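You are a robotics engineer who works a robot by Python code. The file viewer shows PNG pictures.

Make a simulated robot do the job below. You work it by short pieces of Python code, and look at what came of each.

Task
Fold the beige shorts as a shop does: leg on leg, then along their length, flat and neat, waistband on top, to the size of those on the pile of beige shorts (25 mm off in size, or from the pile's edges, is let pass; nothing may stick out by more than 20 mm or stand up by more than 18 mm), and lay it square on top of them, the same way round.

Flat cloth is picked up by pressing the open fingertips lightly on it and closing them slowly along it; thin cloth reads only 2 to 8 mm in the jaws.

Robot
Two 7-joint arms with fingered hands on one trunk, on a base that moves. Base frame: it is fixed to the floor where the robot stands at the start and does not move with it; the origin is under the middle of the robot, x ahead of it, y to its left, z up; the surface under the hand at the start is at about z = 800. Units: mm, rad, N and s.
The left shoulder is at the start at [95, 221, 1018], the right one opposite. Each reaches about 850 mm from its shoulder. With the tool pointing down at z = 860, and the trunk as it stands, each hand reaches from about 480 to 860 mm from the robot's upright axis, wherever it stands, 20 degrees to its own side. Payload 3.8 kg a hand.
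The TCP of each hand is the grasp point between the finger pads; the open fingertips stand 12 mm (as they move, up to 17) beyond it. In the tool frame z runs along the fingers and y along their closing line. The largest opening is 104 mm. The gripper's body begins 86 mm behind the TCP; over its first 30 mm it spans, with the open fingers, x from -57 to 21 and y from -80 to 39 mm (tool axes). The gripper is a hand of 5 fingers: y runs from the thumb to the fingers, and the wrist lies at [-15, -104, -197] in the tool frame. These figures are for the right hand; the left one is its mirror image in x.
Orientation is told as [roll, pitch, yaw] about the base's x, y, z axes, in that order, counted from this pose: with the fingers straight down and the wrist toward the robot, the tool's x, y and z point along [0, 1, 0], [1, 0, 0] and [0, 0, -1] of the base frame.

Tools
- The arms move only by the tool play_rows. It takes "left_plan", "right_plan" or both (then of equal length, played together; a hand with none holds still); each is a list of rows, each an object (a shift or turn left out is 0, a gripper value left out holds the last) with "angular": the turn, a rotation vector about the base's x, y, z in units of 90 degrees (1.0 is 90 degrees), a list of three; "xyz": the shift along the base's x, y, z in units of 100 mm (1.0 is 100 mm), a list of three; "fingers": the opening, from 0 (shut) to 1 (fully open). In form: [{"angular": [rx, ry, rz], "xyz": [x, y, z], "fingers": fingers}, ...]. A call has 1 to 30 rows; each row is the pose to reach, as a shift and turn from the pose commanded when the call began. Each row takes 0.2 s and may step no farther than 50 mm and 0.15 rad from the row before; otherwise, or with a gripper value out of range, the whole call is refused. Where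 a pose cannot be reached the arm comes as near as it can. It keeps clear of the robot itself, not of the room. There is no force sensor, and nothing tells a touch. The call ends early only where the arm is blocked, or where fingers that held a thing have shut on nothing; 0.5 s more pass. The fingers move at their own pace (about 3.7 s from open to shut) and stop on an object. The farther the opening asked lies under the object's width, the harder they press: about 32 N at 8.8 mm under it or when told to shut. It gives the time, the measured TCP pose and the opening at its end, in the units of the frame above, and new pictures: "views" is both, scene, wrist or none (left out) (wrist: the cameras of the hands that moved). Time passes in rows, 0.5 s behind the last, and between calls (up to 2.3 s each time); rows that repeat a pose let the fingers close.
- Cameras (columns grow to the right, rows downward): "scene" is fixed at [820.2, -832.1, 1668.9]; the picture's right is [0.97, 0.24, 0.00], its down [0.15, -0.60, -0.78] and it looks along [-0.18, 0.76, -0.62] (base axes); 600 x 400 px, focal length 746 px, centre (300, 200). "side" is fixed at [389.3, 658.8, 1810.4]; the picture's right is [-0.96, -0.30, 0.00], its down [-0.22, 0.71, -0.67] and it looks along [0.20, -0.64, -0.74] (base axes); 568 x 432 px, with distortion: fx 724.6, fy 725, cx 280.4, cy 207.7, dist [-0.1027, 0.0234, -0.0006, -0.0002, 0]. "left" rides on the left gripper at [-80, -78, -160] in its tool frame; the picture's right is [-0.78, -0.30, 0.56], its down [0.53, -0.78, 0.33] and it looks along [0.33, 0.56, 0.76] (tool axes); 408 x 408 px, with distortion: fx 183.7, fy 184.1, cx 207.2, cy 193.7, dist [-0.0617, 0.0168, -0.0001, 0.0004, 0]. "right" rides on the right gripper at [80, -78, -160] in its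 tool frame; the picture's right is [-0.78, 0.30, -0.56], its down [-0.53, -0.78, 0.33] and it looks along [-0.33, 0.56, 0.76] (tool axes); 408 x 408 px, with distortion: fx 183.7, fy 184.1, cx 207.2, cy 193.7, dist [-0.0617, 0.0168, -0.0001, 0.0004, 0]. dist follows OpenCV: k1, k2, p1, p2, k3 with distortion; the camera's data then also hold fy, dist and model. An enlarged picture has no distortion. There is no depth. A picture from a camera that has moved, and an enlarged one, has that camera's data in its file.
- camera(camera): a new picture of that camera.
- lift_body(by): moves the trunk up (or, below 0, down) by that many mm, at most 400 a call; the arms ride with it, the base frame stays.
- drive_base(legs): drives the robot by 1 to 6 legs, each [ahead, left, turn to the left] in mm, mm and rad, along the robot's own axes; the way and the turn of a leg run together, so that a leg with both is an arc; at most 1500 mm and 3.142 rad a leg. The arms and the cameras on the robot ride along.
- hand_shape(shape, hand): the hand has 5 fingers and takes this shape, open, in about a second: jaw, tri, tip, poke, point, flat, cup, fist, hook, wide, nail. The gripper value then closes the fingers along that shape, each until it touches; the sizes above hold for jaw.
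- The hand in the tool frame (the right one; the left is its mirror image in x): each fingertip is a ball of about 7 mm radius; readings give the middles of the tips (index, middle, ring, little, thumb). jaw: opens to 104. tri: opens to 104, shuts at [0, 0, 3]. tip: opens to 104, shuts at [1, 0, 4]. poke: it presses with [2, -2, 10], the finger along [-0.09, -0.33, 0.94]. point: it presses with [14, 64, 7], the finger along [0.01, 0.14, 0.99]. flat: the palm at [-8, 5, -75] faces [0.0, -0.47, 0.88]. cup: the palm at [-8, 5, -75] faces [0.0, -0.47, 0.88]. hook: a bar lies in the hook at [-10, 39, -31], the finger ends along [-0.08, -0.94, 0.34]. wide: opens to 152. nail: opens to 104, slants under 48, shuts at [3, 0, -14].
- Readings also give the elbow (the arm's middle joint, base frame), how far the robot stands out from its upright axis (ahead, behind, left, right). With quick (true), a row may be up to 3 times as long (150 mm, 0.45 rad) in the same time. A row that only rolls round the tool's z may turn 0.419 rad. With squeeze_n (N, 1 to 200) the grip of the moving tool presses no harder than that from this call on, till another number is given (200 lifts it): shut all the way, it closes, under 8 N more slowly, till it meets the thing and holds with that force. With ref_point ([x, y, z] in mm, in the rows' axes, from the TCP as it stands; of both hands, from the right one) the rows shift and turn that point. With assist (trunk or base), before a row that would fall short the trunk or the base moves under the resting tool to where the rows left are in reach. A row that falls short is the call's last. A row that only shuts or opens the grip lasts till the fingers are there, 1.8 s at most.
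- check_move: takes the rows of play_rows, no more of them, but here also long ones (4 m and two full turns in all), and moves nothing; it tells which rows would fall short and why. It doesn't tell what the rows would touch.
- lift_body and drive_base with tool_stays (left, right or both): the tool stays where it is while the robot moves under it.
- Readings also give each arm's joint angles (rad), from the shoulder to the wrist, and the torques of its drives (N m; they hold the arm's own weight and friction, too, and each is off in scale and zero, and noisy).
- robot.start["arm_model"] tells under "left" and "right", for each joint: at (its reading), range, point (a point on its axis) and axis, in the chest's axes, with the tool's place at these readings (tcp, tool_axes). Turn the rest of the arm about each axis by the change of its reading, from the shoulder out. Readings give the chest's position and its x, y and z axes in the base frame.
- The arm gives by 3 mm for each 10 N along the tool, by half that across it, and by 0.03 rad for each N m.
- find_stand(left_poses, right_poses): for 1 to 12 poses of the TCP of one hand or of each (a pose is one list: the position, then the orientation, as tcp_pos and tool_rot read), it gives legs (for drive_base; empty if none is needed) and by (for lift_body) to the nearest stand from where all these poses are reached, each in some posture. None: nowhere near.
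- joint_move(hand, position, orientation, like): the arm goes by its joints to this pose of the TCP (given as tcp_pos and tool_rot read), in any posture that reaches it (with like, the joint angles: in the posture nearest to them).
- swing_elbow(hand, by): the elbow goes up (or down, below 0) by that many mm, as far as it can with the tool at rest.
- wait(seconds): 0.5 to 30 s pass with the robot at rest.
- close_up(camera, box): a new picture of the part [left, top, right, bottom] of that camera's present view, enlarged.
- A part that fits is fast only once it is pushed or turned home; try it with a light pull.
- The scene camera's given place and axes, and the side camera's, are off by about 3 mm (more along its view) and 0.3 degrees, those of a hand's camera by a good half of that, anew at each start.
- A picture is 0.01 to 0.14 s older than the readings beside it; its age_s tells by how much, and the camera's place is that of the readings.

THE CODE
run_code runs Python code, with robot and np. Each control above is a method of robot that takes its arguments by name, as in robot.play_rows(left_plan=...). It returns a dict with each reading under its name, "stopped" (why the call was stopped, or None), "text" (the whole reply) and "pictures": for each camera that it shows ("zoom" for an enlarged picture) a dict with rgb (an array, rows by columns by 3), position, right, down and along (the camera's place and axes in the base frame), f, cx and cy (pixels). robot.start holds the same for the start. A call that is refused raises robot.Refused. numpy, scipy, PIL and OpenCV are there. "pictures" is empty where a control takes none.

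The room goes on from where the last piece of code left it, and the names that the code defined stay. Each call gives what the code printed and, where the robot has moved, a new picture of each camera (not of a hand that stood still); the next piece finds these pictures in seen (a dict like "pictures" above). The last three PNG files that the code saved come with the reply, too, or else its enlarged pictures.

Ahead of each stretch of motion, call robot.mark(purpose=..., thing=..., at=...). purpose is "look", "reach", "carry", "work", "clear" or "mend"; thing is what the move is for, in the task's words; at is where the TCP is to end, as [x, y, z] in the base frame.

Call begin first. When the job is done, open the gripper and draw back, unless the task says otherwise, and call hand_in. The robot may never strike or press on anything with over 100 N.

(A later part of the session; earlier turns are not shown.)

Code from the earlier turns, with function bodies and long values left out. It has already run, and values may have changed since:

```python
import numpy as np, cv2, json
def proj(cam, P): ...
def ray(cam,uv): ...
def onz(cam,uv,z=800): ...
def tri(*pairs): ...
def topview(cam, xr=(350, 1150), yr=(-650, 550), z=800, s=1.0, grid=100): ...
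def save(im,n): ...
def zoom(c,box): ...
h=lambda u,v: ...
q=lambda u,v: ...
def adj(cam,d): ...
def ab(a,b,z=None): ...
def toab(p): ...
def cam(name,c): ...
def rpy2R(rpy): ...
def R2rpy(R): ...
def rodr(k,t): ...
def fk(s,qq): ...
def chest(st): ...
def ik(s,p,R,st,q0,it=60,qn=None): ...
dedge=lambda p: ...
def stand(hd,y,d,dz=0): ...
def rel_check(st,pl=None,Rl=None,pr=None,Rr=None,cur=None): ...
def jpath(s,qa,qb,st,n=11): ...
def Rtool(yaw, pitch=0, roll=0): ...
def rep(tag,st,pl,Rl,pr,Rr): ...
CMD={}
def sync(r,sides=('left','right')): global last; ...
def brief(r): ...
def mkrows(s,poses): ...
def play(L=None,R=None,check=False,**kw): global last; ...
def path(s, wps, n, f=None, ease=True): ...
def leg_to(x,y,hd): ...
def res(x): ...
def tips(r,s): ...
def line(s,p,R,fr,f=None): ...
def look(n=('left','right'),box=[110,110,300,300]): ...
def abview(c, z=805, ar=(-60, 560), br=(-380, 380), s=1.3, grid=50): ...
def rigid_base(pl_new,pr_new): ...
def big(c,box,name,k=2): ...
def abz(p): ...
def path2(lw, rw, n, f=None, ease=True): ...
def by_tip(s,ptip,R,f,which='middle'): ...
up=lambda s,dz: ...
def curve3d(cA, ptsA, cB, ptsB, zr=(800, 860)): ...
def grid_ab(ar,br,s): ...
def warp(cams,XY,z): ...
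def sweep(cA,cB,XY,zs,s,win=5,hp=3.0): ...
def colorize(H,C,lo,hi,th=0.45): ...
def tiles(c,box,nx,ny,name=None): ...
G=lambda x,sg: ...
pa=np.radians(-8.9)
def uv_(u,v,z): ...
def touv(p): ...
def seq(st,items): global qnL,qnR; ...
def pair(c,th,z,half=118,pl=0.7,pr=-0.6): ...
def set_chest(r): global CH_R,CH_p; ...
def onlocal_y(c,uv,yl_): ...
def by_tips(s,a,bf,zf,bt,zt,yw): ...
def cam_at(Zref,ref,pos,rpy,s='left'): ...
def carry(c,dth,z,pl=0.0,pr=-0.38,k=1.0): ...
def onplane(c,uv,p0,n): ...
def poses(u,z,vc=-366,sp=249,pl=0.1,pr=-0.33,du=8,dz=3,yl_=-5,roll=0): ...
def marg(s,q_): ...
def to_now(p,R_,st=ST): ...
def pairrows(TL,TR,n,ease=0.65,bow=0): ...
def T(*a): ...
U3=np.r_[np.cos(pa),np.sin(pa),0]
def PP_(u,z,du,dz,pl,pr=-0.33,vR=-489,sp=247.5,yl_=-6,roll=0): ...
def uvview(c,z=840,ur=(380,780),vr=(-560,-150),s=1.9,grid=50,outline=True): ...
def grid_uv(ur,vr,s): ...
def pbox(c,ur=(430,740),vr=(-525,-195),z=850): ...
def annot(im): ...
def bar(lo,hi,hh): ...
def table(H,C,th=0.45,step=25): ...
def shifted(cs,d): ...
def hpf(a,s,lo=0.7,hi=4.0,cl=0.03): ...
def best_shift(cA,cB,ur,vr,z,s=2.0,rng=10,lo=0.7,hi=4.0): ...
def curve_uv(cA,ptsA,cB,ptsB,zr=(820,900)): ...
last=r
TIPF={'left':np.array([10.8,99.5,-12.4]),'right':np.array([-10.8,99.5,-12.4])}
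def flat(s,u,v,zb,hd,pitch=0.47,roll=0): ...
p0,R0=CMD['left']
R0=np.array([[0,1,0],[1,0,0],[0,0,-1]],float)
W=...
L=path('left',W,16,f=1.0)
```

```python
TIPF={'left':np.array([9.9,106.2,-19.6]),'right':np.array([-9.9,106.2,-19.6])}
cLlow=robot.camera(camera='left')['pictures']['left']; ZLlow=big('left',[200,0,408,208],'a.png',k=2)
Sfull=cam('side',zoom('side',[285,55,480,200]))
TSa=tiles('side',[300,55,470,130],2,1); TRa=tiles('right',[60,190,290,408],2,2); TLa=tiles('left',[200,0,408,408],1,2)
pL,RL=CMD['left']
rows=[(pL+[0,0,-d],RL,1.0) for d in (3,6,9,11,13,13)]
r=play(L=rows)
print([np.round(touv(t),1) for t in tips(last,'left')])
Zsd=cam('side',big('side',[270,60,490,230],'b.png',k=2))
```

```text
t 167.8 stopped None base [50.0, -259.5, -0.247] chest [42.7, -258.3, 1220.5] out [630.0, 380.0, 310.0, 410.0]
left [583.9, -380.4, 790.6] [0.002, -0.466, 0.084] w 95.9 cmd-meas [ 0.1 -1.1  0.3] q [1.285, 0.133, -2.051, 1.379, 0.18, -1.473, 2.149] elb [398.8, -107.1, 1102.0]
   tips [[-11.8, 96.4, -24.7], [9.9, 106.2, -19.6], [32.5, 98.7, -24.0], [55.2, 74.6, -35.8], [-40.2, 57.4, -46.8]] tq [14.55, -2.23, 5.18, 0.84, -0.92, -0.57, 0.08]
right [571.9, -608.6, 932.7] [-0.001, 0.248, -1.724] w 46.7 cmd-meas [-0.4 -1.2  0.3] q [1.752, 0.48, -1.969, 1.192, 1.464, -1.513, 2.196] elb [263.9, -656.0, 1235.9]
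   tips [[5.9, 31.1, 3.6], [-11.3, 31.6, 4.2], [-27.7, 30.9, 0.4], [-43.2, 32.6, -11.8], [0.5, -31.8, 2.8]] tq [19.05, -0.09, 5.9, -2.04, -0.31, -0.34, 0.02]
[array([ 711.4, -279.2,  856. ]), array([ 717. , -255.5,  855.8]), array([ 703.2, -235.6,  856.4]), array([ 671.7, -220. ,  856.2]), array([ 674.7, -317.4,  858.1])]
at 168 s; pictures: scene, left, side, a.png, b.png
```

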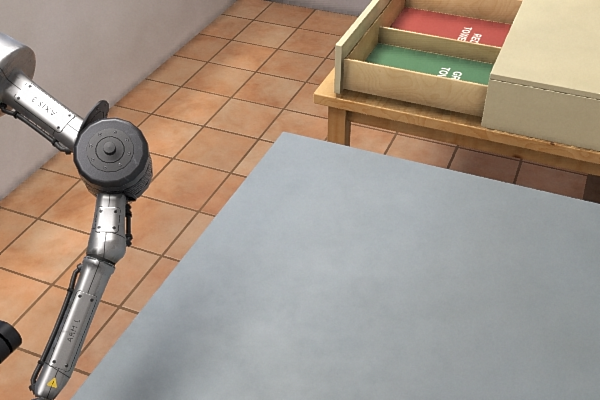

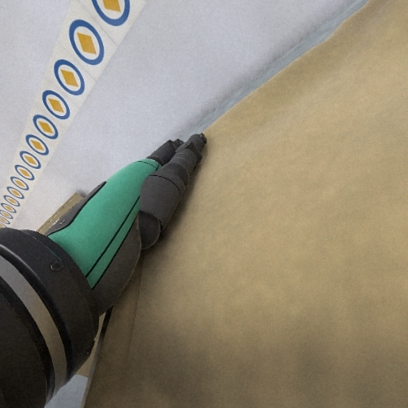

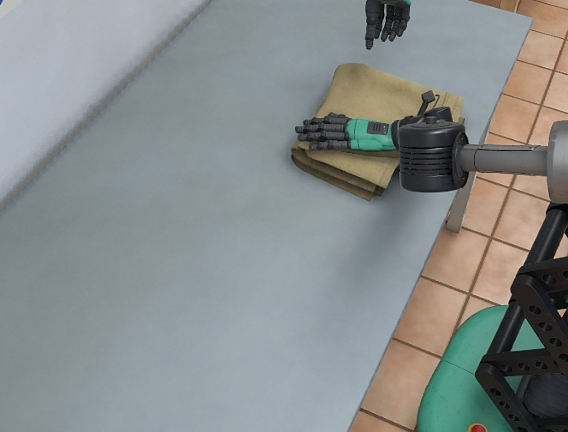

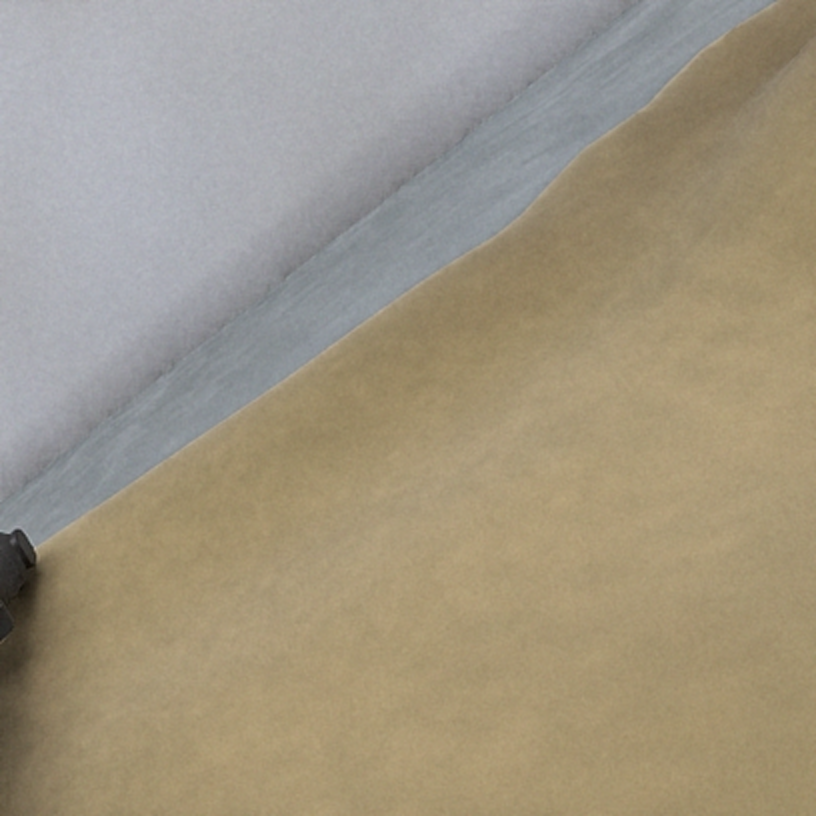

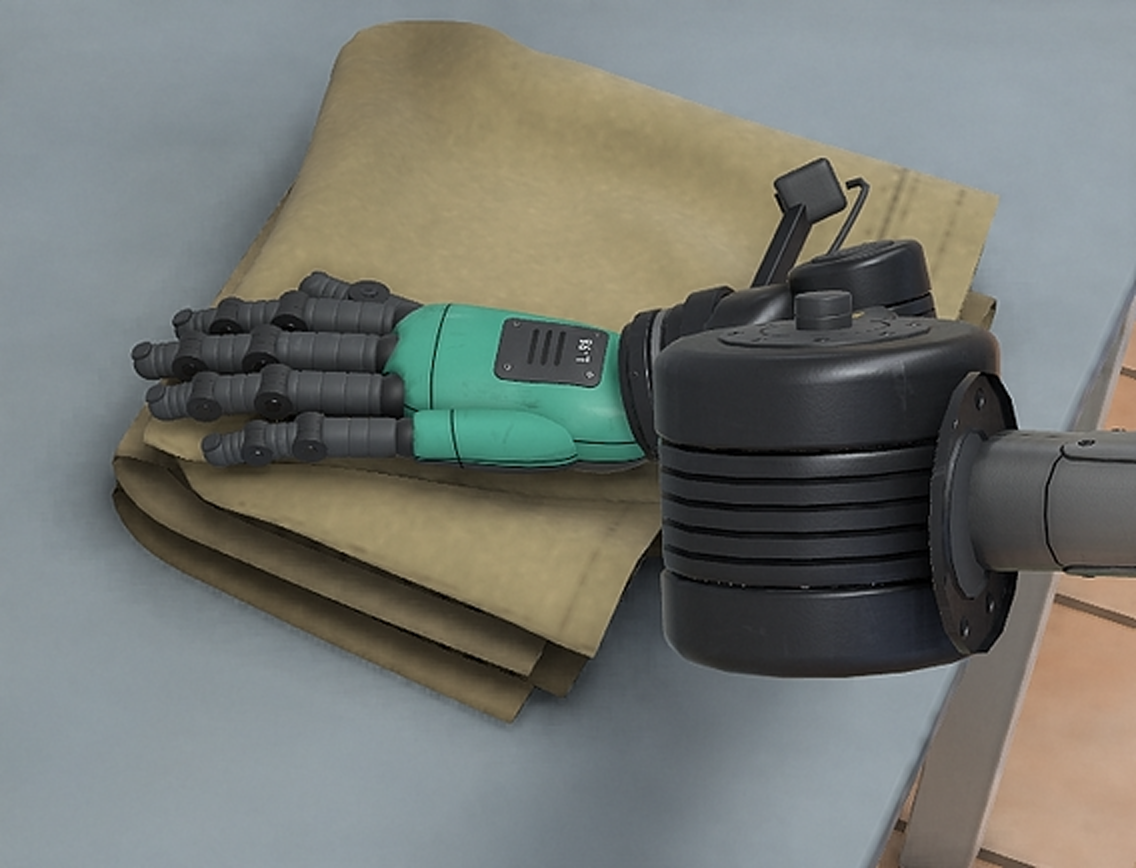

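```python
pL,RL=CMD['left']
rows=[(pL+[0,0,-d],RL,1.0) for d in (2,4,6,6)]
r=play(L=rows)
print([np.round(touv(t),1) for t in tips(last,'left')])
cLlow2=robot.camera(camera='left')['pictures']['left']
# heights of the far silhouette seen by the low camera (on the plane u = const)
def sil(c):
    im=c['rgb'].astype(int); m=(im[...,0]-im[...,2])>22; out=[]
    for x in range(215,408,12):
        ys=np.where(m[:,x]&np.roll(m[:,x],-1)&np.roll(m[:,x],-2)&np.roll(m[:,x],-4))[0]
        if len(ys) and ys[0]>0: out.append((x,ys[0]-0.5))
    return out
for c in (cLlow,cLlow2):
    print(np.round(touv(np.array(c['position']))))
    for uu in (690,705):
        print(uu,[tuple(np.round(touv(onplane(c,p,uv_(uu,0,0),U3)))[1:].astype(int).tolist()) for p in sil(c)])
```

```text
t 169.4 stopped None base [50.1, -259.5, -0.247] chest [42.6, -258.2, 1220.5] out [630.0, 380.0, 310.0, 410.0]
left [583.6, -380.9, 785.4] [0.002, -0.466, 0.085] w 95.9 cmd-meas [ 0.4 -0.6 -0.5] q [1.272, 0.126, -2.053, 1.36, 0.173, -1.466, 2.152] elb [398.0, -107.9, 1099.1]
   tips [[-11.8, 96.4, -24.7], [11.1, 105.8, -18.5], [32.5, 98.7, -24.0], [55.2, 74.6, -35.8], [-39.6, 56.8, -47.9]] tq [13.71, -2.27, 4.71, 1.0, -0.77, -0.45, 0.07]
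right [571.9, -608.6, 932.7] [-0.001, 0.248, -1.724] w 46.7 cmd-meas [-0.4 -1.2  0.3] q [1.752, 0.48, -1.969, 1.192, 1.464, -1.513, 2.196] elb [263.9, -656.0, 1235.9]
   tips [[5.9, 31.1, 3.6], [-11.3, 31.6, 4.2], [-27.7, 30.9, 0.4], [-43.2, 32.6, -11.8], [0.5, -31.8, 2.8]] tq [19.0, -0.11, 5.89, -1.98, -0.3, -0.36, 0.02]
[array([ 711.2, -279.7,  850.8]), array([ 716.6, -254.8,  849.5]), array([ 702.9, -236.1,  851.2]), array([ 671.4, -220.5,  851. ]), array([ 673.4, -317.6,  853.6])]
[ 518. -398.  911.]
690 [(-332, 868), (-347, 868), (-360, 868), (-372, 867), (-384, 867), (-394, 866), (-405, 866), (-414, 866), (-423, 866), (-432, 865), (-440, 865), (-448, 868), (-455, 868), (-461, 869), (-467, 870), (-473, 869)]
705 [(-327, 865), (-342, 864), (-357, 864), (-370, 863), (-382, 863), (-394, 863), (-405, 862), (-416, 862), (-426, 862), (-434, 861), (-443, 861), (-452, 864), (-460, 864), (-467, 865), (-473, 866), (-479, 866)]
[ 517. -398.  893.]
690 [(-343, 862), (-357, 864), (-371, 865), (-382, 864), (-393, 864), (-404, 865), (-414, 865), (-422, 864), (-430, 864), (-438, 863), (-446, 865), (-453, 865)]
705 [(-338, 860), (-354, 861), (-368, 862), (-381, 862), (-393, 862), (-404, 862), (-415, 863), (-424, 862), (-433, 861), (-442, 860), (-450, 862), (-458, 863)]
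at 169 s; pictures: scene, left, side
```

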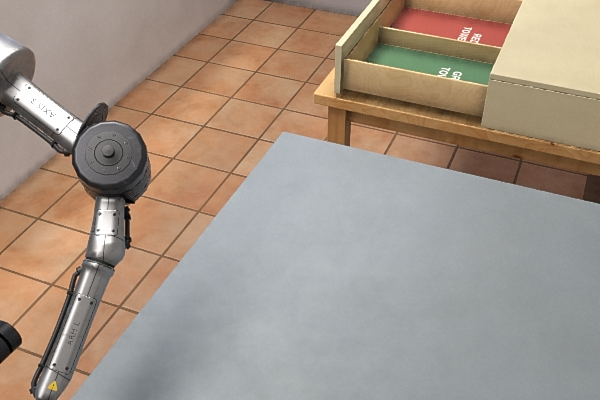

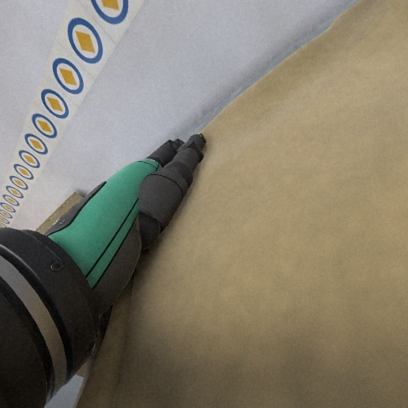

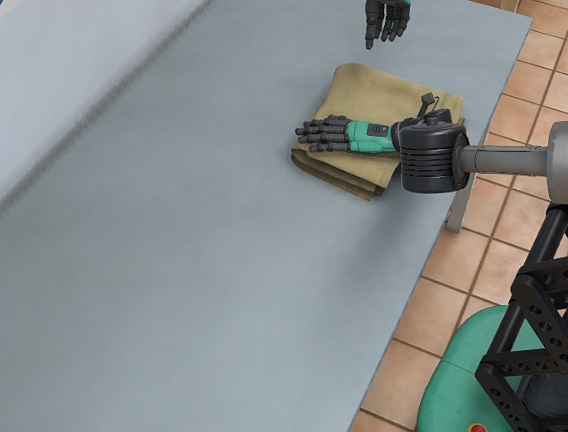

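```python
pL,RL=CMD['left']
rows=[(pL+[0,0,-d],RL,1.0) for d in (2,4,4,4,4,4)]
r=play(L=rows)
print([np.round(touv(t),1) for t in tips(last,'left')])
pL,RL=CMD['left']
L=path('left',[(pL+[0,0,40],RL),flat('left',700,-300,905,10,0.42)],8,f=1.0)
r=play(L=L)
Zsd=cam('side',big('side',[270,60,490,230],'b.png',k=2))
S1=cam('side',big('side',[285,115,380,185],'a.png',k=2))
```

```text
t 171.2 stopped None base [50.1, -259.5, -0.247] chest [42.3, -258.0, 1220.5] out [630.0, 380.0, 310.0, 410.0]
left [584.3, -381.0, 782.4] [0.0, -0.469, 0.086] w 0.0 cmd-meas [-0.3 -0.5 -1.5] q [1.264, 0.12, -2.054, 1.346, 0.164, -1.461, 2.157] elb [396.0, -109.0, 1095.9]
   tips [[-10.6, 96.6, -24.6], [9.6, 106.3, -20.2], [32.5, 98.7, -24.0], [55.2, 74.6, -35.8], [-39.9, 56.9, -46.8]] tq [12.64, -2.44, 4.17, 1.18, -0.4, -0.11, 0.02]
right [571.7, -608.4, 932.9] [-0.001, 0.248, -1.724] w 46.7 cmd-meas [-0.2 -1.4  0.1] q [1.752, 0.48, -1.969, 1.192, 1.464, -1.513, 2.196] elb [263.9, -656.0, 1235.9]
   tips [[5.9, 31.1, 3.6], [-11.3, 31.6, 4.2], [-27.7, 30.9, 0.4], [-43.2, 32.6, -11.8], [0.5, -31.8, 2.8]] tq [19.07, 0.01, 5.91, -1.98, -0.31, -0.36, 0.03]
[array([ 711.6, -278.4,  848. ]), array([ 717.1, -256.2,  848.5]), array([ 703.4, -236. ,  848.4]), array([ 671.9, -220.4,  848.1]), array([ 674.5, -317.7,  849.9])]
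t 173.3 stopped None base [50.0, -259.5, -0.247] chest [42.6, -258.5, 1220.9] out [620.0, 380.0, 310.0, 410.0]
left [556.6, -416.0, 851.4] [-0.003, -0.421, 0.018] w 0.0 cmd-meas [-0.2 -0.3 -0.6] q [1.389, 0.138, -1.974, 1.55, 0.276, -1.538, 2.051] elb [409.9, -109.0, 1133.0]
   tips [[-12.5, 96.2, -25.3], [10.6, 106.2, -19.5], [32.5, 98.7, -24.0], [55.2, 74.6, -35.8], [-41.4, 56.7, -46.8]] tq [14.33, -2.13, 5.54, 0.87, -1.03, -0.5, 0.04]
right [571.9, -608.7, 932.7] [-0.002, 0.25, -1.724] w 46.7 cmd-meas [-0.4 -1.1  0.3] q [1.751, 0.48, -1.97, 1.192, 1.464, -1.513, 2.196] elb [263.9, -656.0, 1235.9]
   tips [[5.9, 31.1, 3.6], [-11.3, 31.6, 4.2], [-27.7, 30.9, 0.4], [-43.2, 32.6, -11.8], [0.5, -31.8, 2.8]] tq [19.29, 0.23, 5.97, -1.91, -0.31, -0.37, 0.02]
at 173 s; pictures: scene, left, side, b.png, a.png
```

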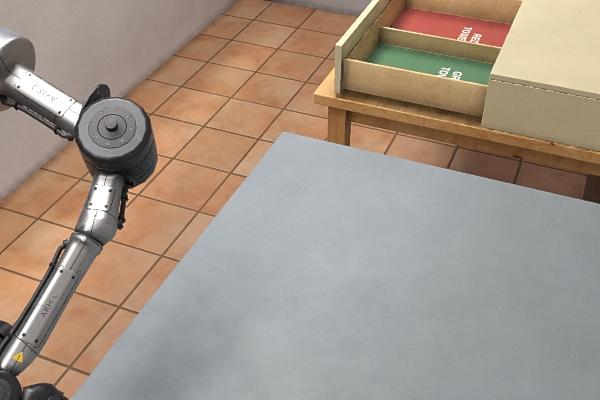

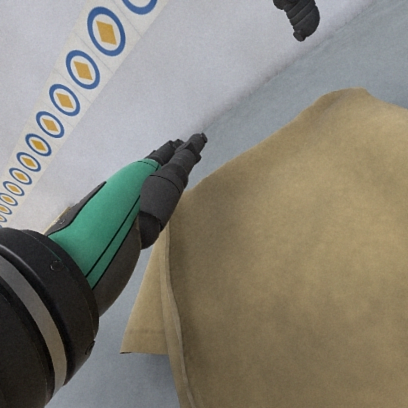

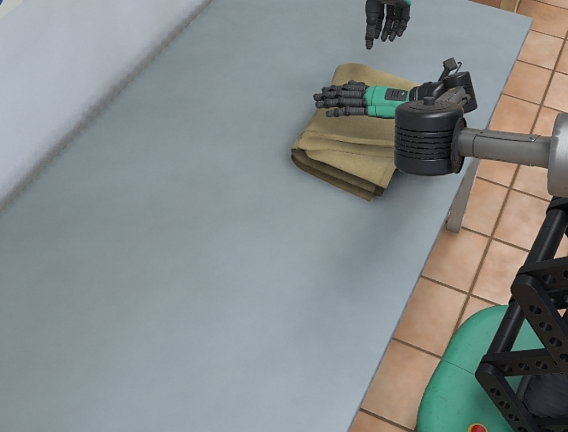

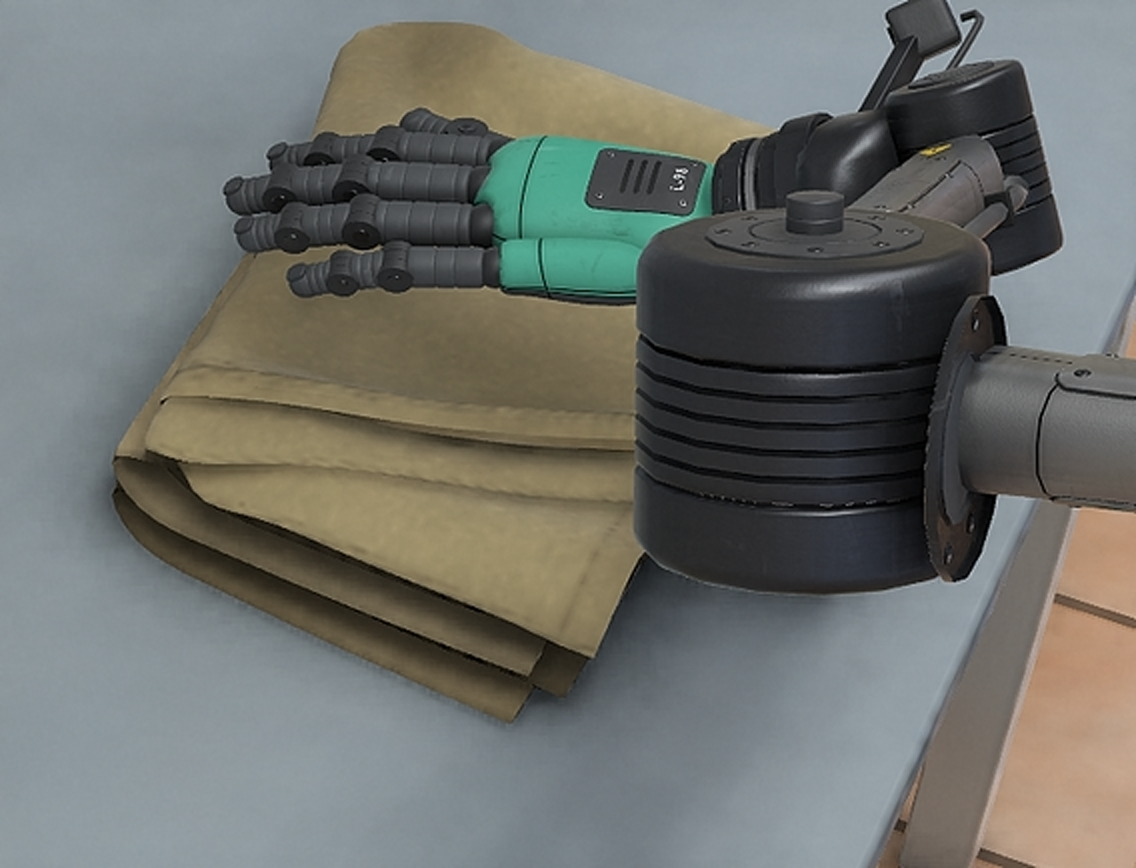

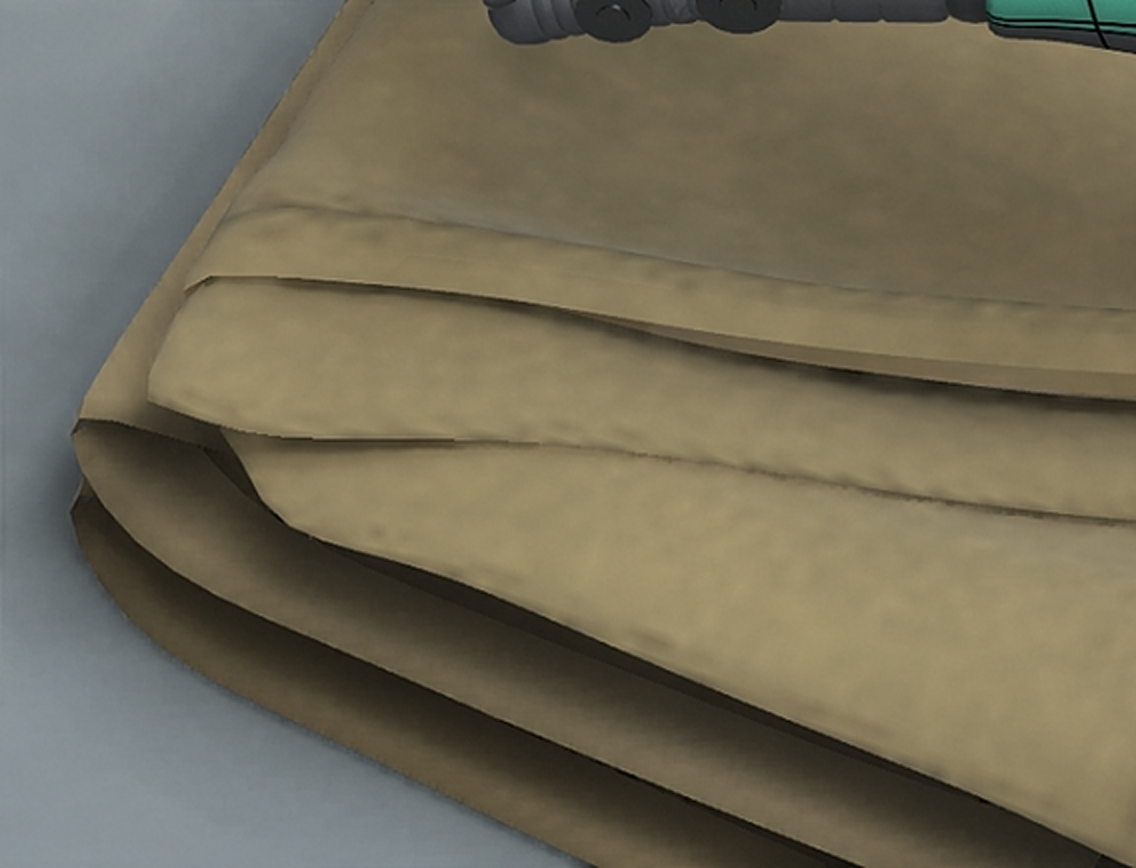

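```python
ZL=big('left',[90,200,298,408],'a.png',k=2)
cR1=robot.camera(camera='right')['pictures']['right']
ZR=big('right',[60,150,318,408],'b.png',k=2)
ZL2=big('left',[200,50,408,258],'c.png',k=2)
print(np.round(touv(np.array(ZL['position']))))
```

```text
[ 494. -428.  966.]
at 173 s; pictures: a.png, b.png, c.png
```

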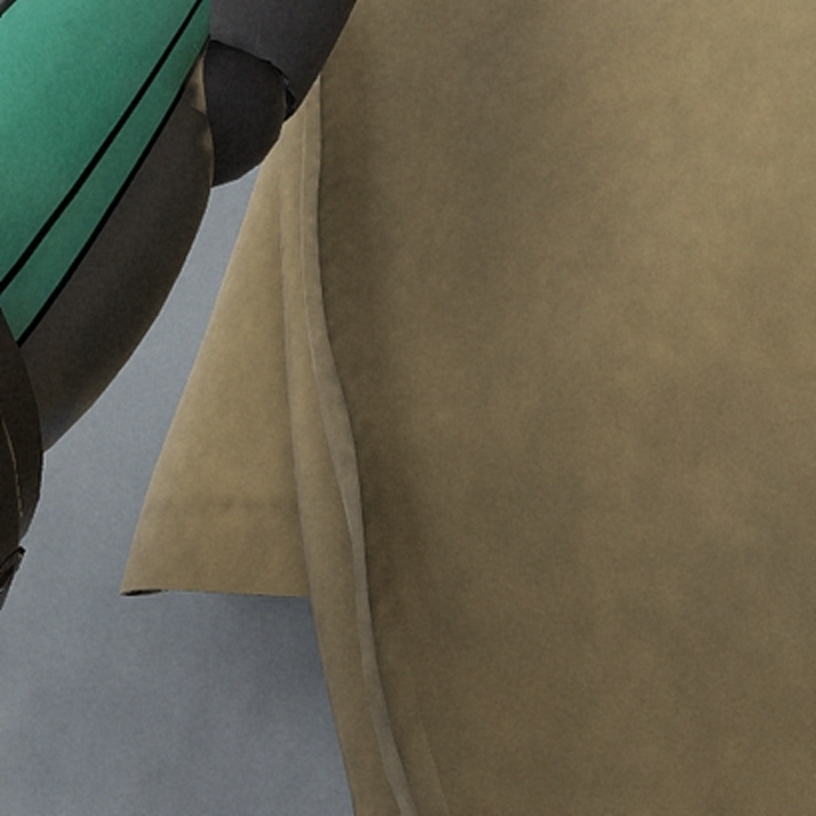

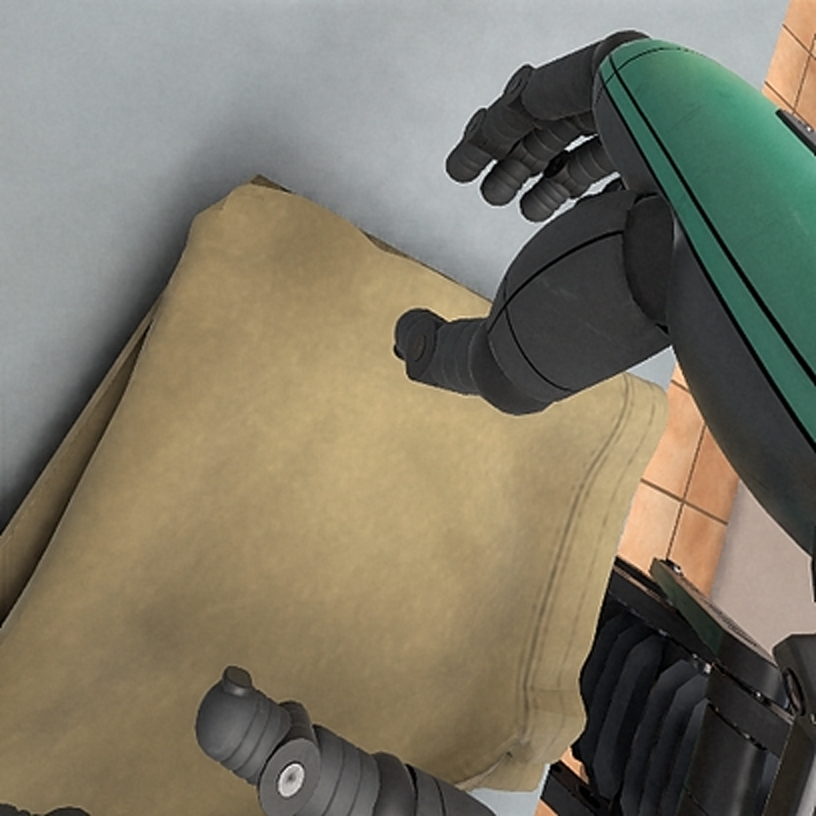

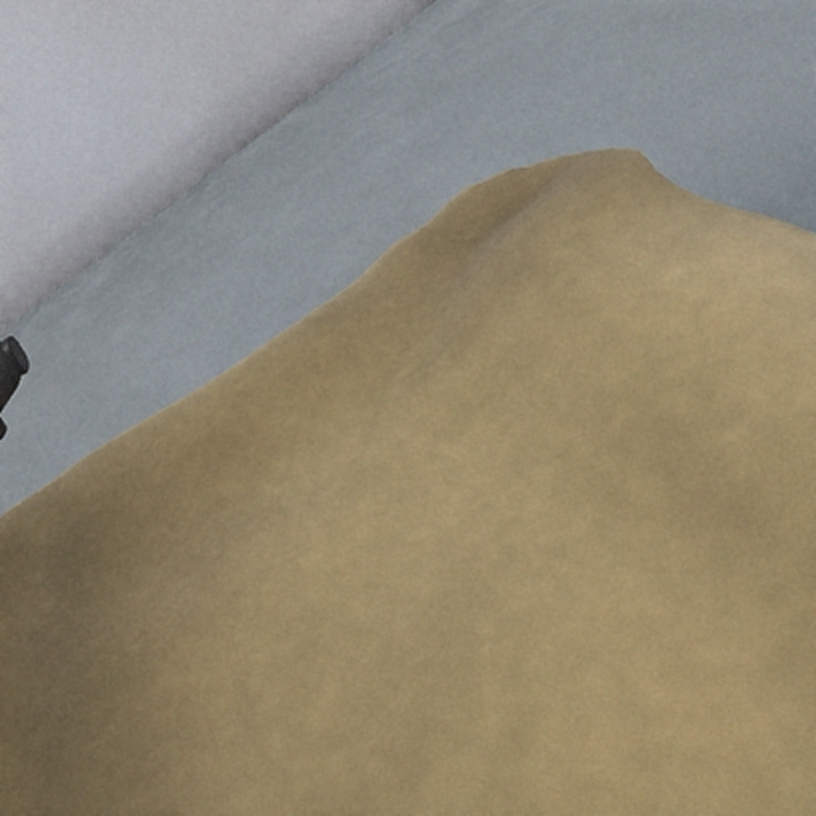

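```python
seamS=[(240,215),(290,205),(350,210),(440,222),(600,247),(800,282),(950,298),(1130,308)]
print('seam',curve_uv(ZL,[(321,85),(322,150),(319,230),(326,320),(348,410),(360,490)],S1,seamS))
# right edge: silhouette from the right camera (nearly overhead) against the side camera and the left camera
RS=[(250,182),(290,196),(330,212),(365,235),(385,252),(440,276),(490,302)]
SS_=[(345,42),(380,22),(430,22),(470,25),(500,33),(530,48),(600,72),(700,108),(770,130)]
print('right edge R-S',curve_uv(ZR,RS,Zsd,SS_))
LS=[(580,155),(620,149),(645,155),(670,182),(720,203),(815,232)]
print('right edge R-L',curve_uv(ZR,RS,ZL2,LS))
print('waist right corner',T((ZR,h(668,398)),(Sfull,proj(Sfull,onz(cam('side',Sfull) if False else Sfull,proj(Sfull,uv_(440,-515,850)),850)))))
```

```text
seam [([632.0, -274.0, 869.0], np.float64(0.5)), ([604.0, -283.0, 868.0], np.float64(0.2)), ([578.0, -291.0, 868.0], np.float64(0.5)), ([554.0, -299.0, 865.0], np.float64(9.0)), ([538.0, -305.0, 859.0], np.float64(27.7)), ([524.0, -310.0, 856.0], np.float64(41.6))]
right edge R-S [([723.0, -504.0, 857.0], np.float64(0.1)), ([706.0, -507.0, 861.0], np.float64(0.3)), ([688.0, -509.0, 864.0], np.float64(0.0)), ([670.0, -508.0, 866.0], np.float64(0.2)), ([657.0, -505.0, 865.0], np.float64(0.0)), ([625.0, -509.0, 860.0], np.float64(0.1)), ([592.0, -511.0, 856.0], np.float64(0.1))]
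right edge R-L [([723.0, -504.0, 852.0], np.float64(0.7)), ([705.0, -507.0, 856.0], np.float64(0.2)), ([684.0, -511.0, 846.0], np.float64(0.0)), ([664.0, -509.0, 848.0], np.float64(0.1)), ([653.0, -507.0, 852.0], np.float64(0.0)), ([626.0, -509.0, 863.0], np.float64(9.1)), ([604.0, -508.0, 878.0], np.float64(19.0))]
waist right corner (array([ 441., -516.,  847.]), array([1.4, 1.4]))
at 173 s; pictures: none, as the robot has not moved
```

```python
ZR=big('right',[95,190,195,290],'a.png',k=2)
S3=cam('side',big('side',[315,50,395,115],'b.png',k=2))
TRa=tiles('right',[0,190,290,408],1,1)
ZRb=zoom('right',[0,180,228,408])
save(np.hstack([uvview(ZRb,848,(640,760),(-530,-280),3.2,10),uvview(cR1,848,(400,520),(-530,-280),3.2,10)]),'c.png')
```

```text
at 173 s; pictures: a.png, b.png, c.png
```

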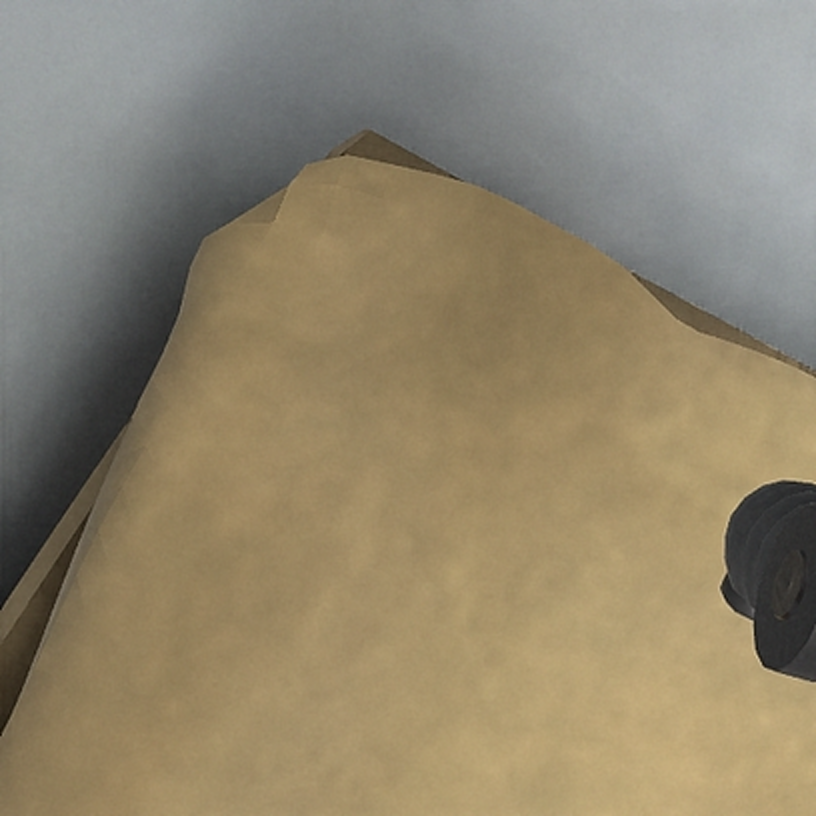

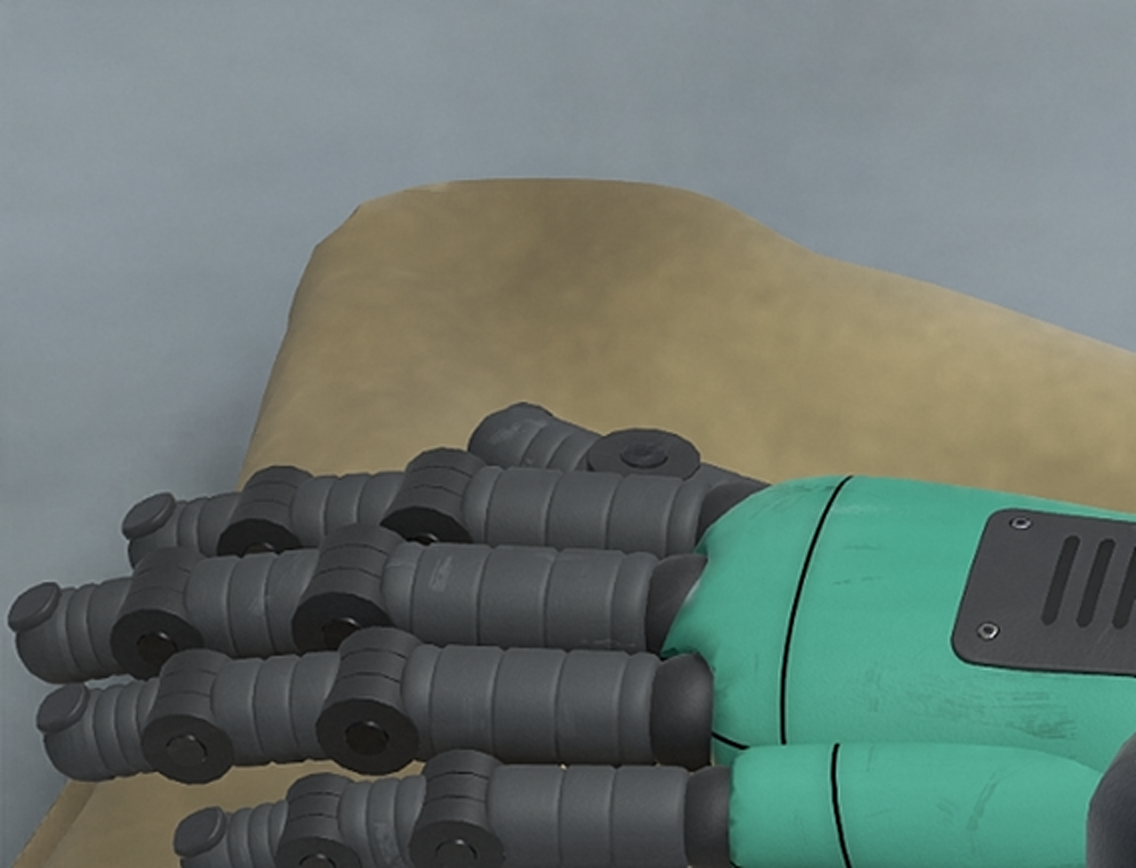

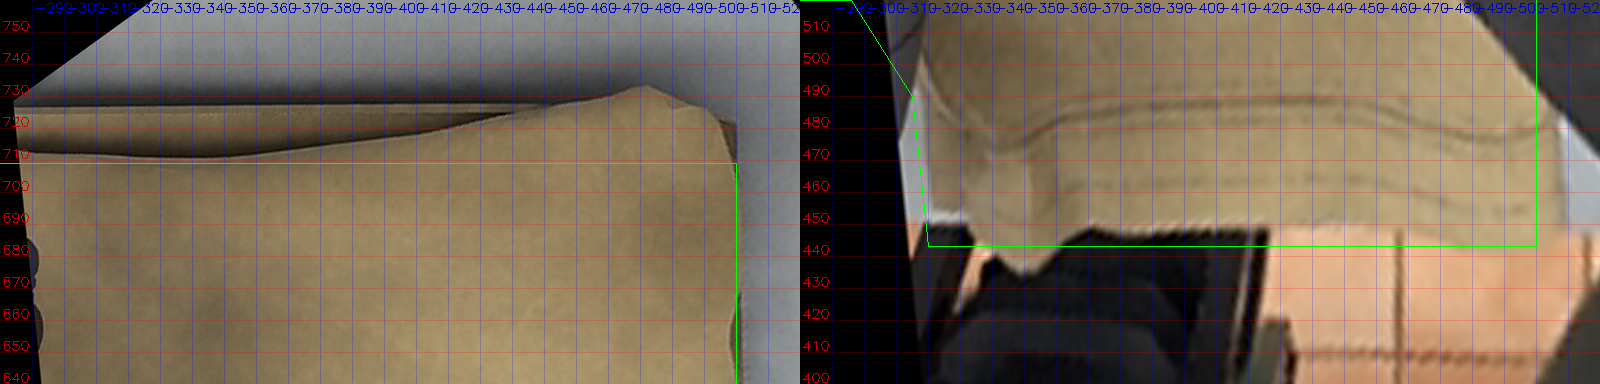

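```python
set_chest(last)
def press_rows(s,u,v,hd,zb,ztop=885,pitch=0.49,via=None,n=10,hold=4,roll=0):
    Wp=(via or [])+[flat(s,u,v,ztop,hd,pitch,roll),flat(s,u,v,zb+14,hd,pitch,roll)]
    rows=path(s,Wp,n,f=1.0)
    rows+=[(*flat(s,u,v,zb+d,hd,pitch,roll),1.0) for d in [9,5,2,0]+[0]*hold]
    return rows
L=press_rows('left',648,-271,17,835,n=9)
play(L=L,check=True)
p,R_=L[-1][:2]
print('wrist',np.round(touv(p+R_@np.array([15,-104,-197]))),'cam',np.round(touv(p+R_@np.array([-80,-78,-160]))))
st=(*last['robot x, y, heading'],0)
q0=np.array(last['left_joint angles']); q1=ik('left',p,R_,st,q0); print(q1[0],q1[1])
for hd,u,v in [(-40,520,-360),(-60,495,-365),(-75,490,-370),(-90,490,-370)]:
    p,R_=flat('left',u,v,835,hd,0.47); a=ik('left',p,R_,st,q1[0]); print(hd,a[0],round(a[1]),'wrist',np.round(touv(p+R_@np.array([15,-104,-197]))),'elbow',np.round(touv(a[2][3])))
```

```text
every row is in reach
left fingertips at the last pose, as now bent (base frame): [[590.0, -391.0, 842.0], [598.0, -366.0, 842.0], [586.0, -347.0, 842.0], [557.0, -328.0, 842.0], [550.0, -426.0, 843.0]]
wrist [ 389. -345.  900.] cam [ 456. -424.  879.]
[ 0.38  0.05 -1.08  1.41 -0.85 -1.42  1.55] 2.6313741906199573e-13
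-40 [ 0.22  0.65 -1.14  1.98 -0.55 -0.61  1.1 ] 0 wrist [ 318. -184.  905.] elbow [203. 118. 974.]
-60 [ 0.49  0.84 -1.33  1.95 -0.22 -0.25  0.92] 0 wrist [ 366. -131.  905.] elbow [ 254.  156. 1023.]
-75 [ 0.92  0.85 -1.69  1.81 -0.22  0.05  1.08] 0 wrist [ 426. -110.  905.] elbow [ 317.  152. 1073.]
-90 [ 0.92  0.77 -1.57  1.59 -0.67  0.47  1.43] 0 wrist [ 495. -102.  905.] elbow [ 330.  133. 1066.]
at 173 s; pictures: scene, side
```

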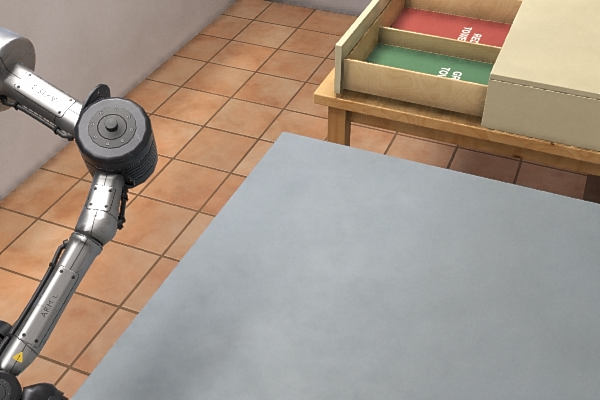

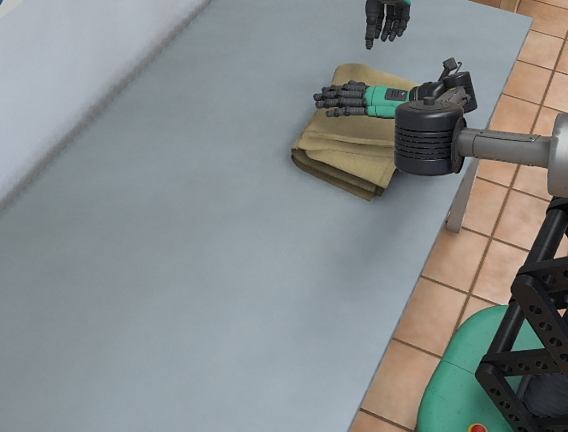

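```python
L=press_rows('left',648,-271,17,836,pitch=0.475,n=9)
robot.mark(purpose='work',thing='beige shorts: press the side edge flat',at=[float(x) for x in L[-1][0]])
r=play(L=L)
print([np.round(touv(t),1) for t in tips(last,'left')])
Zsd=cam('side',big('side',[270,50,490,220],'b.png',k=2))
```

```text
t 177.2 stopped None base [50.0, -259.5, -0.247] chest [42.1, -258.1, 1220.6] out [620.0, 380.0, 310.0, 410.0]
left [515.6, -389.6, 780.9] [0.002, -0.487, 0.135] w 0.0 cmd-meas [-0.6 -0.2 -3.9] q [1.211, 0.054, -2.07, 1.44, 0.168, -1.679, 2.227] elb [385.1, -127.0, 1082.1]
   tips [[-12.2, 96.5, -23.9], [10.4, 106.6, -19.0], [31.9, 97.4, -24.9], [54.8, 73.0, -35.1], [-41.4, 56.7, -46.8]] tq [8.45, -2.3, 2.99, 2.04, 0.68, 0.46, 0.06]
right [571.3, -608.4, 933.1] [-0.002, 0.248, -1.724] w 46.7 cmd-meas [ 0.2 -1.4 -0.1] q [1.751, 0.48, -1.97, 1.192, 1.464, -1.513, 2.196] elb [263.9, -656.0, 1235.9]
   tips [[5.9, 31.1, 3.6], [-11.3, 31.6, 4.2], [-27.7, 30.9, 0.4], [-43.2, 32.6, -11.8], [0.5, -31.8, 2.8]] tq [19.2, 0.18, 5.95, -2.0, -0.31, -0.36, 0.02]
[array([ 644.2, -295.7,  847.2]), array([ 648.4, -270.8,  847.6]), array([ 631.8, -253.3,  848.5]), array([ 600. , -238.9,  846.2]), array([ 608.6, -336.8,  848.7])]
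at 177 s; pictures: scene, left, side, b.png
```

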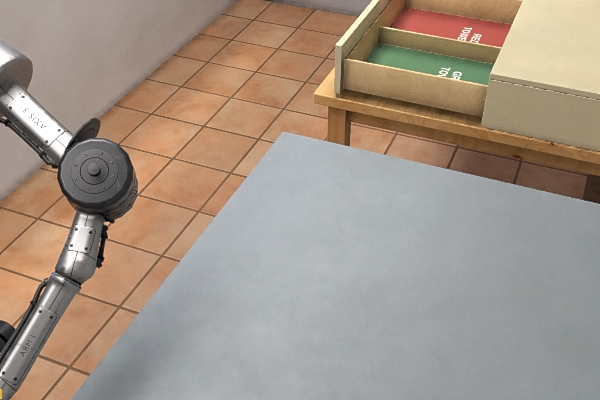

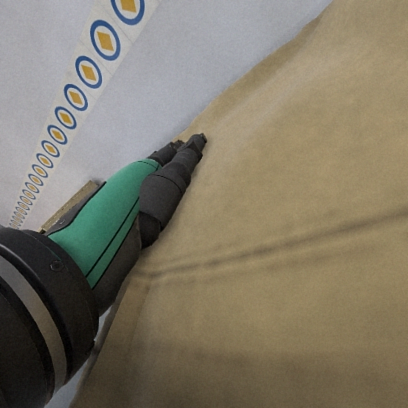

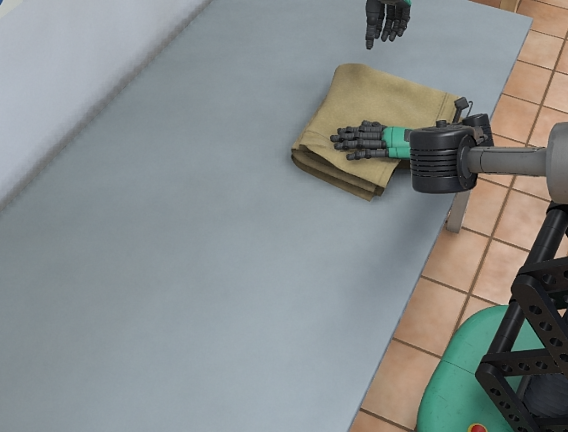

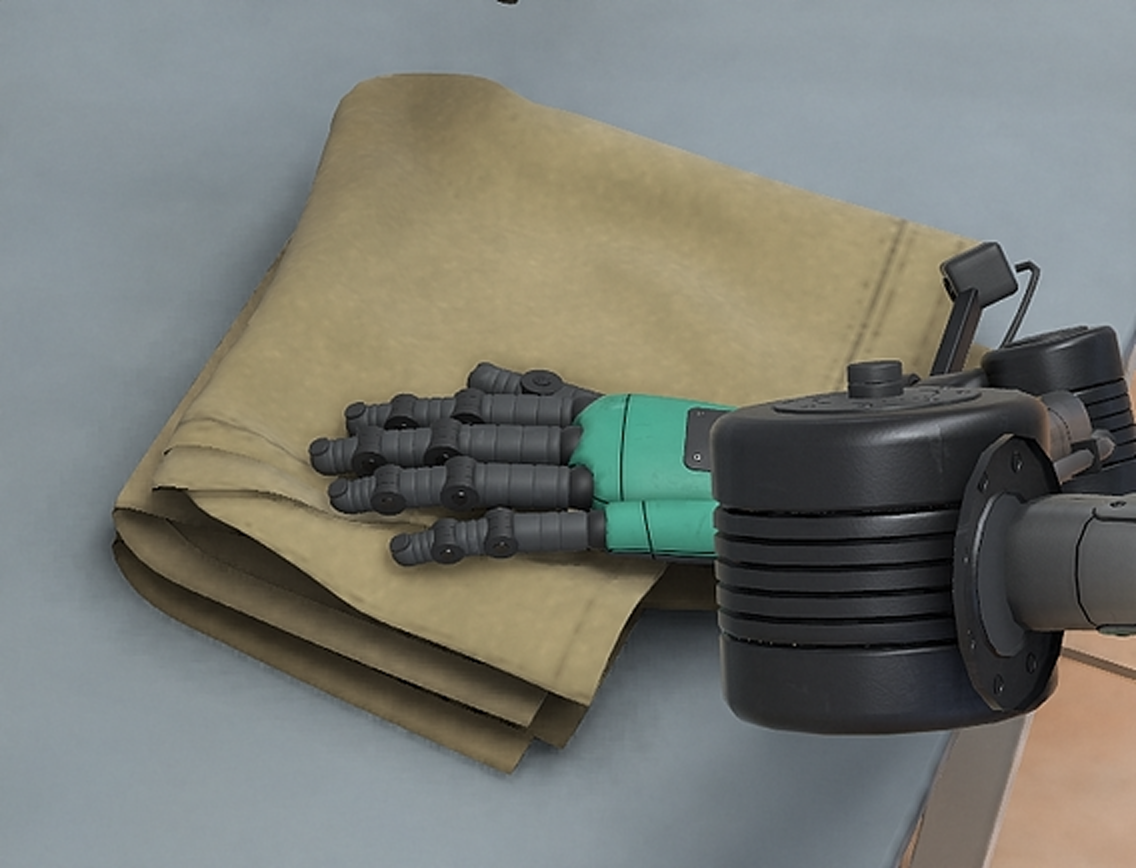

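```python
set_chest(last)
pL,RL=CMD['left']
via=[(pL+[0,0,42],RL),flat('left',600,-320,897,-25,0.47,0.03)]
L=press_rows('left',522,-369,-66,833,ztop=880,pitch=0.48,via=via,n=20,roll=0.07)
t=play(L=L,check=True)
for p,R_,f in L[::3]+L[-1:]:
    print('tip',np.round(touv(p+R_@TIPF['left'])),'thumb',np.round(touv(p+R_@np.array([-41.4,56.7,-46.8]))),'wrist',np.round(touv(p+R_@np.array([15,-104,-197]))),'cam',np.round(touv(p+R_@np.array([-80,-78,-160]))))
```

```text
every row is in reach
left fingertips at the last pose, as now bent (base frame): [[435.0, -441.0, 839.0], [460.0, -445.0, 840.0], [477.0, -429.0, 842.0], [492.0, -398.0, 842.0], [394.0, -406.0, 839.0]]
tip [ 648. -271.  853.] thumb [ 609. -337.  855.] wrist [ 390. -344.  915.] cam [ 456. -424.  894.]
tip [ 648. -271.  887.] thumb [ 609. -337.  889.] wrist [ 390. -344.  949.] cam [ 455. -423.  928.]
tip [ 637. -284.  899.] thumb [ 585. -340.  900.] wrist [ 369. -299.  960.] cam [ 416. -391.  939.]
tip [ 605. -315.  904.] thumb [ 534. -343.  904.] wrist [ 356. -217.  967.] cam [ 360. -319.  943.]
tip [ 562. -350.  901.] thumb [ 485. -345.  901.] wrist [ 376. -156.  963.] cam [ 337. -250.  938.]
tip [ 525. -368.  891.] thumb [ 453. -341.  890.] wrist [ 404. -128.  952.] cam [ 339. -206.  925.]
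tip [ 522. -369.  864.] thumb [ 451. -340.  862.] wrist [ 406. -127.  924.] cam [ 340. -204.  898.]
tip [ 522. -369.  845.] thumb [ 451. -340.  843.] wrist [ 406. -127.  905.] cam [ 340. -204.  879.]
tip [ 522. -369.  840.] thumb [ 451. -340.  838.] wrist [ 406. -127.  900.] cam [ 340. -204.  874.]
tip [ 522. -369.  840.] thumb [ 451. -340.  838.] wrist [ 406. -127.  900.] cam [ 340. -204.  874.]
tip [ 522. -369.  840.] thumb [ 451. -340.  838.] wrist [ 406. -127.  900.] cam [ 340. -204.  874.]
at 177 s; pictures: scene, side
```

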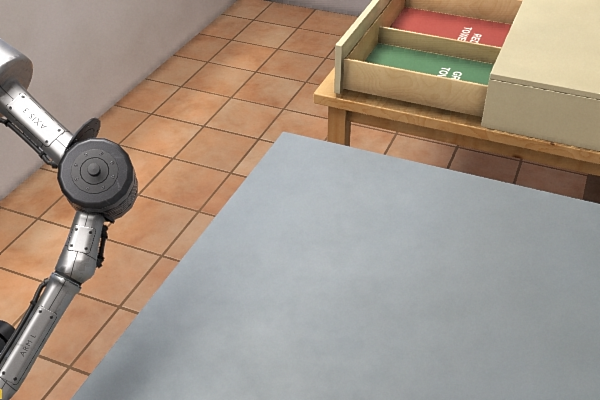

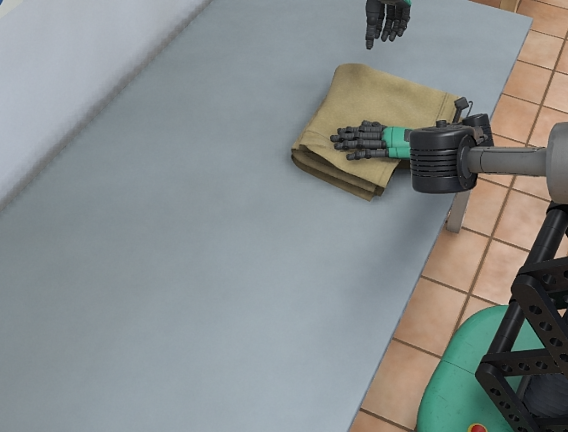

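```python
L=path('left',via+[flat('left',527,-367,872,-66,0.48,0.07)],19,f=1.0)
robot.mark(purpose='work',thing='beige shorts: press the side edge flat by the waistband',at=[float(x) for x in flat('left',527,-367,833,-66,0.48,0.07)[0]])
r=play(L=L)
Zsd=cam('side',big('side',[270,50,490,220],'b.png',k=2))
ZL=big('left',[150,60,408,318],'a.png',k=2)
```

```text
t 181.4 stopped None base [50.1, -259.5, -0.247] chest [42.8, -258.0, 1220.4] out [620.0, 380.0, 480.0, 410.0]
left [434.2, -364.0, 812.1] [0.068, -0.478, -1.311] w 95.9 cmd-meas [-0.6 -0.4 -0.1] q [1.358, 0.777, -2.145, 1.95, -0.867, -0.386, 2.012] elb [386.1, 77.0, 1137.9]
   tips [[-11.5, 96.6, -24.8], [10.4, 106.6, -19.0], [32.1, 96.6, -24.0], [54.6, 73.1, -33.0], [-41.8, 56.2, -46.4]] tq [10.71, -0.11, 5.68, 2.66, -0.38, -0.51, 0.14]
right [571.9, -608.7, 932.9] [-0.002, 0.248, -1.724] w 46.7 cmd-meas [-0.4 -1.1  0.1] q [1.752, 0.482, -1.969, 1.194, 1.464, -1.513, 2.196] elb [263.9, -656.0, 1235.9]
   tips [[5.9, 31.1, 3.6], [-11.3, 31.6, 4.2], [-27.7, 30.9, 0.4], [-43.2, 32.6, -11.8], [0.5, -31.8, 2.8]] tq [18.86, 0.01, 5.88, -2.11, -0.33, -0.35, 0.02]
at 181 s; pictures: scene, left, side, b.png, a.png
```

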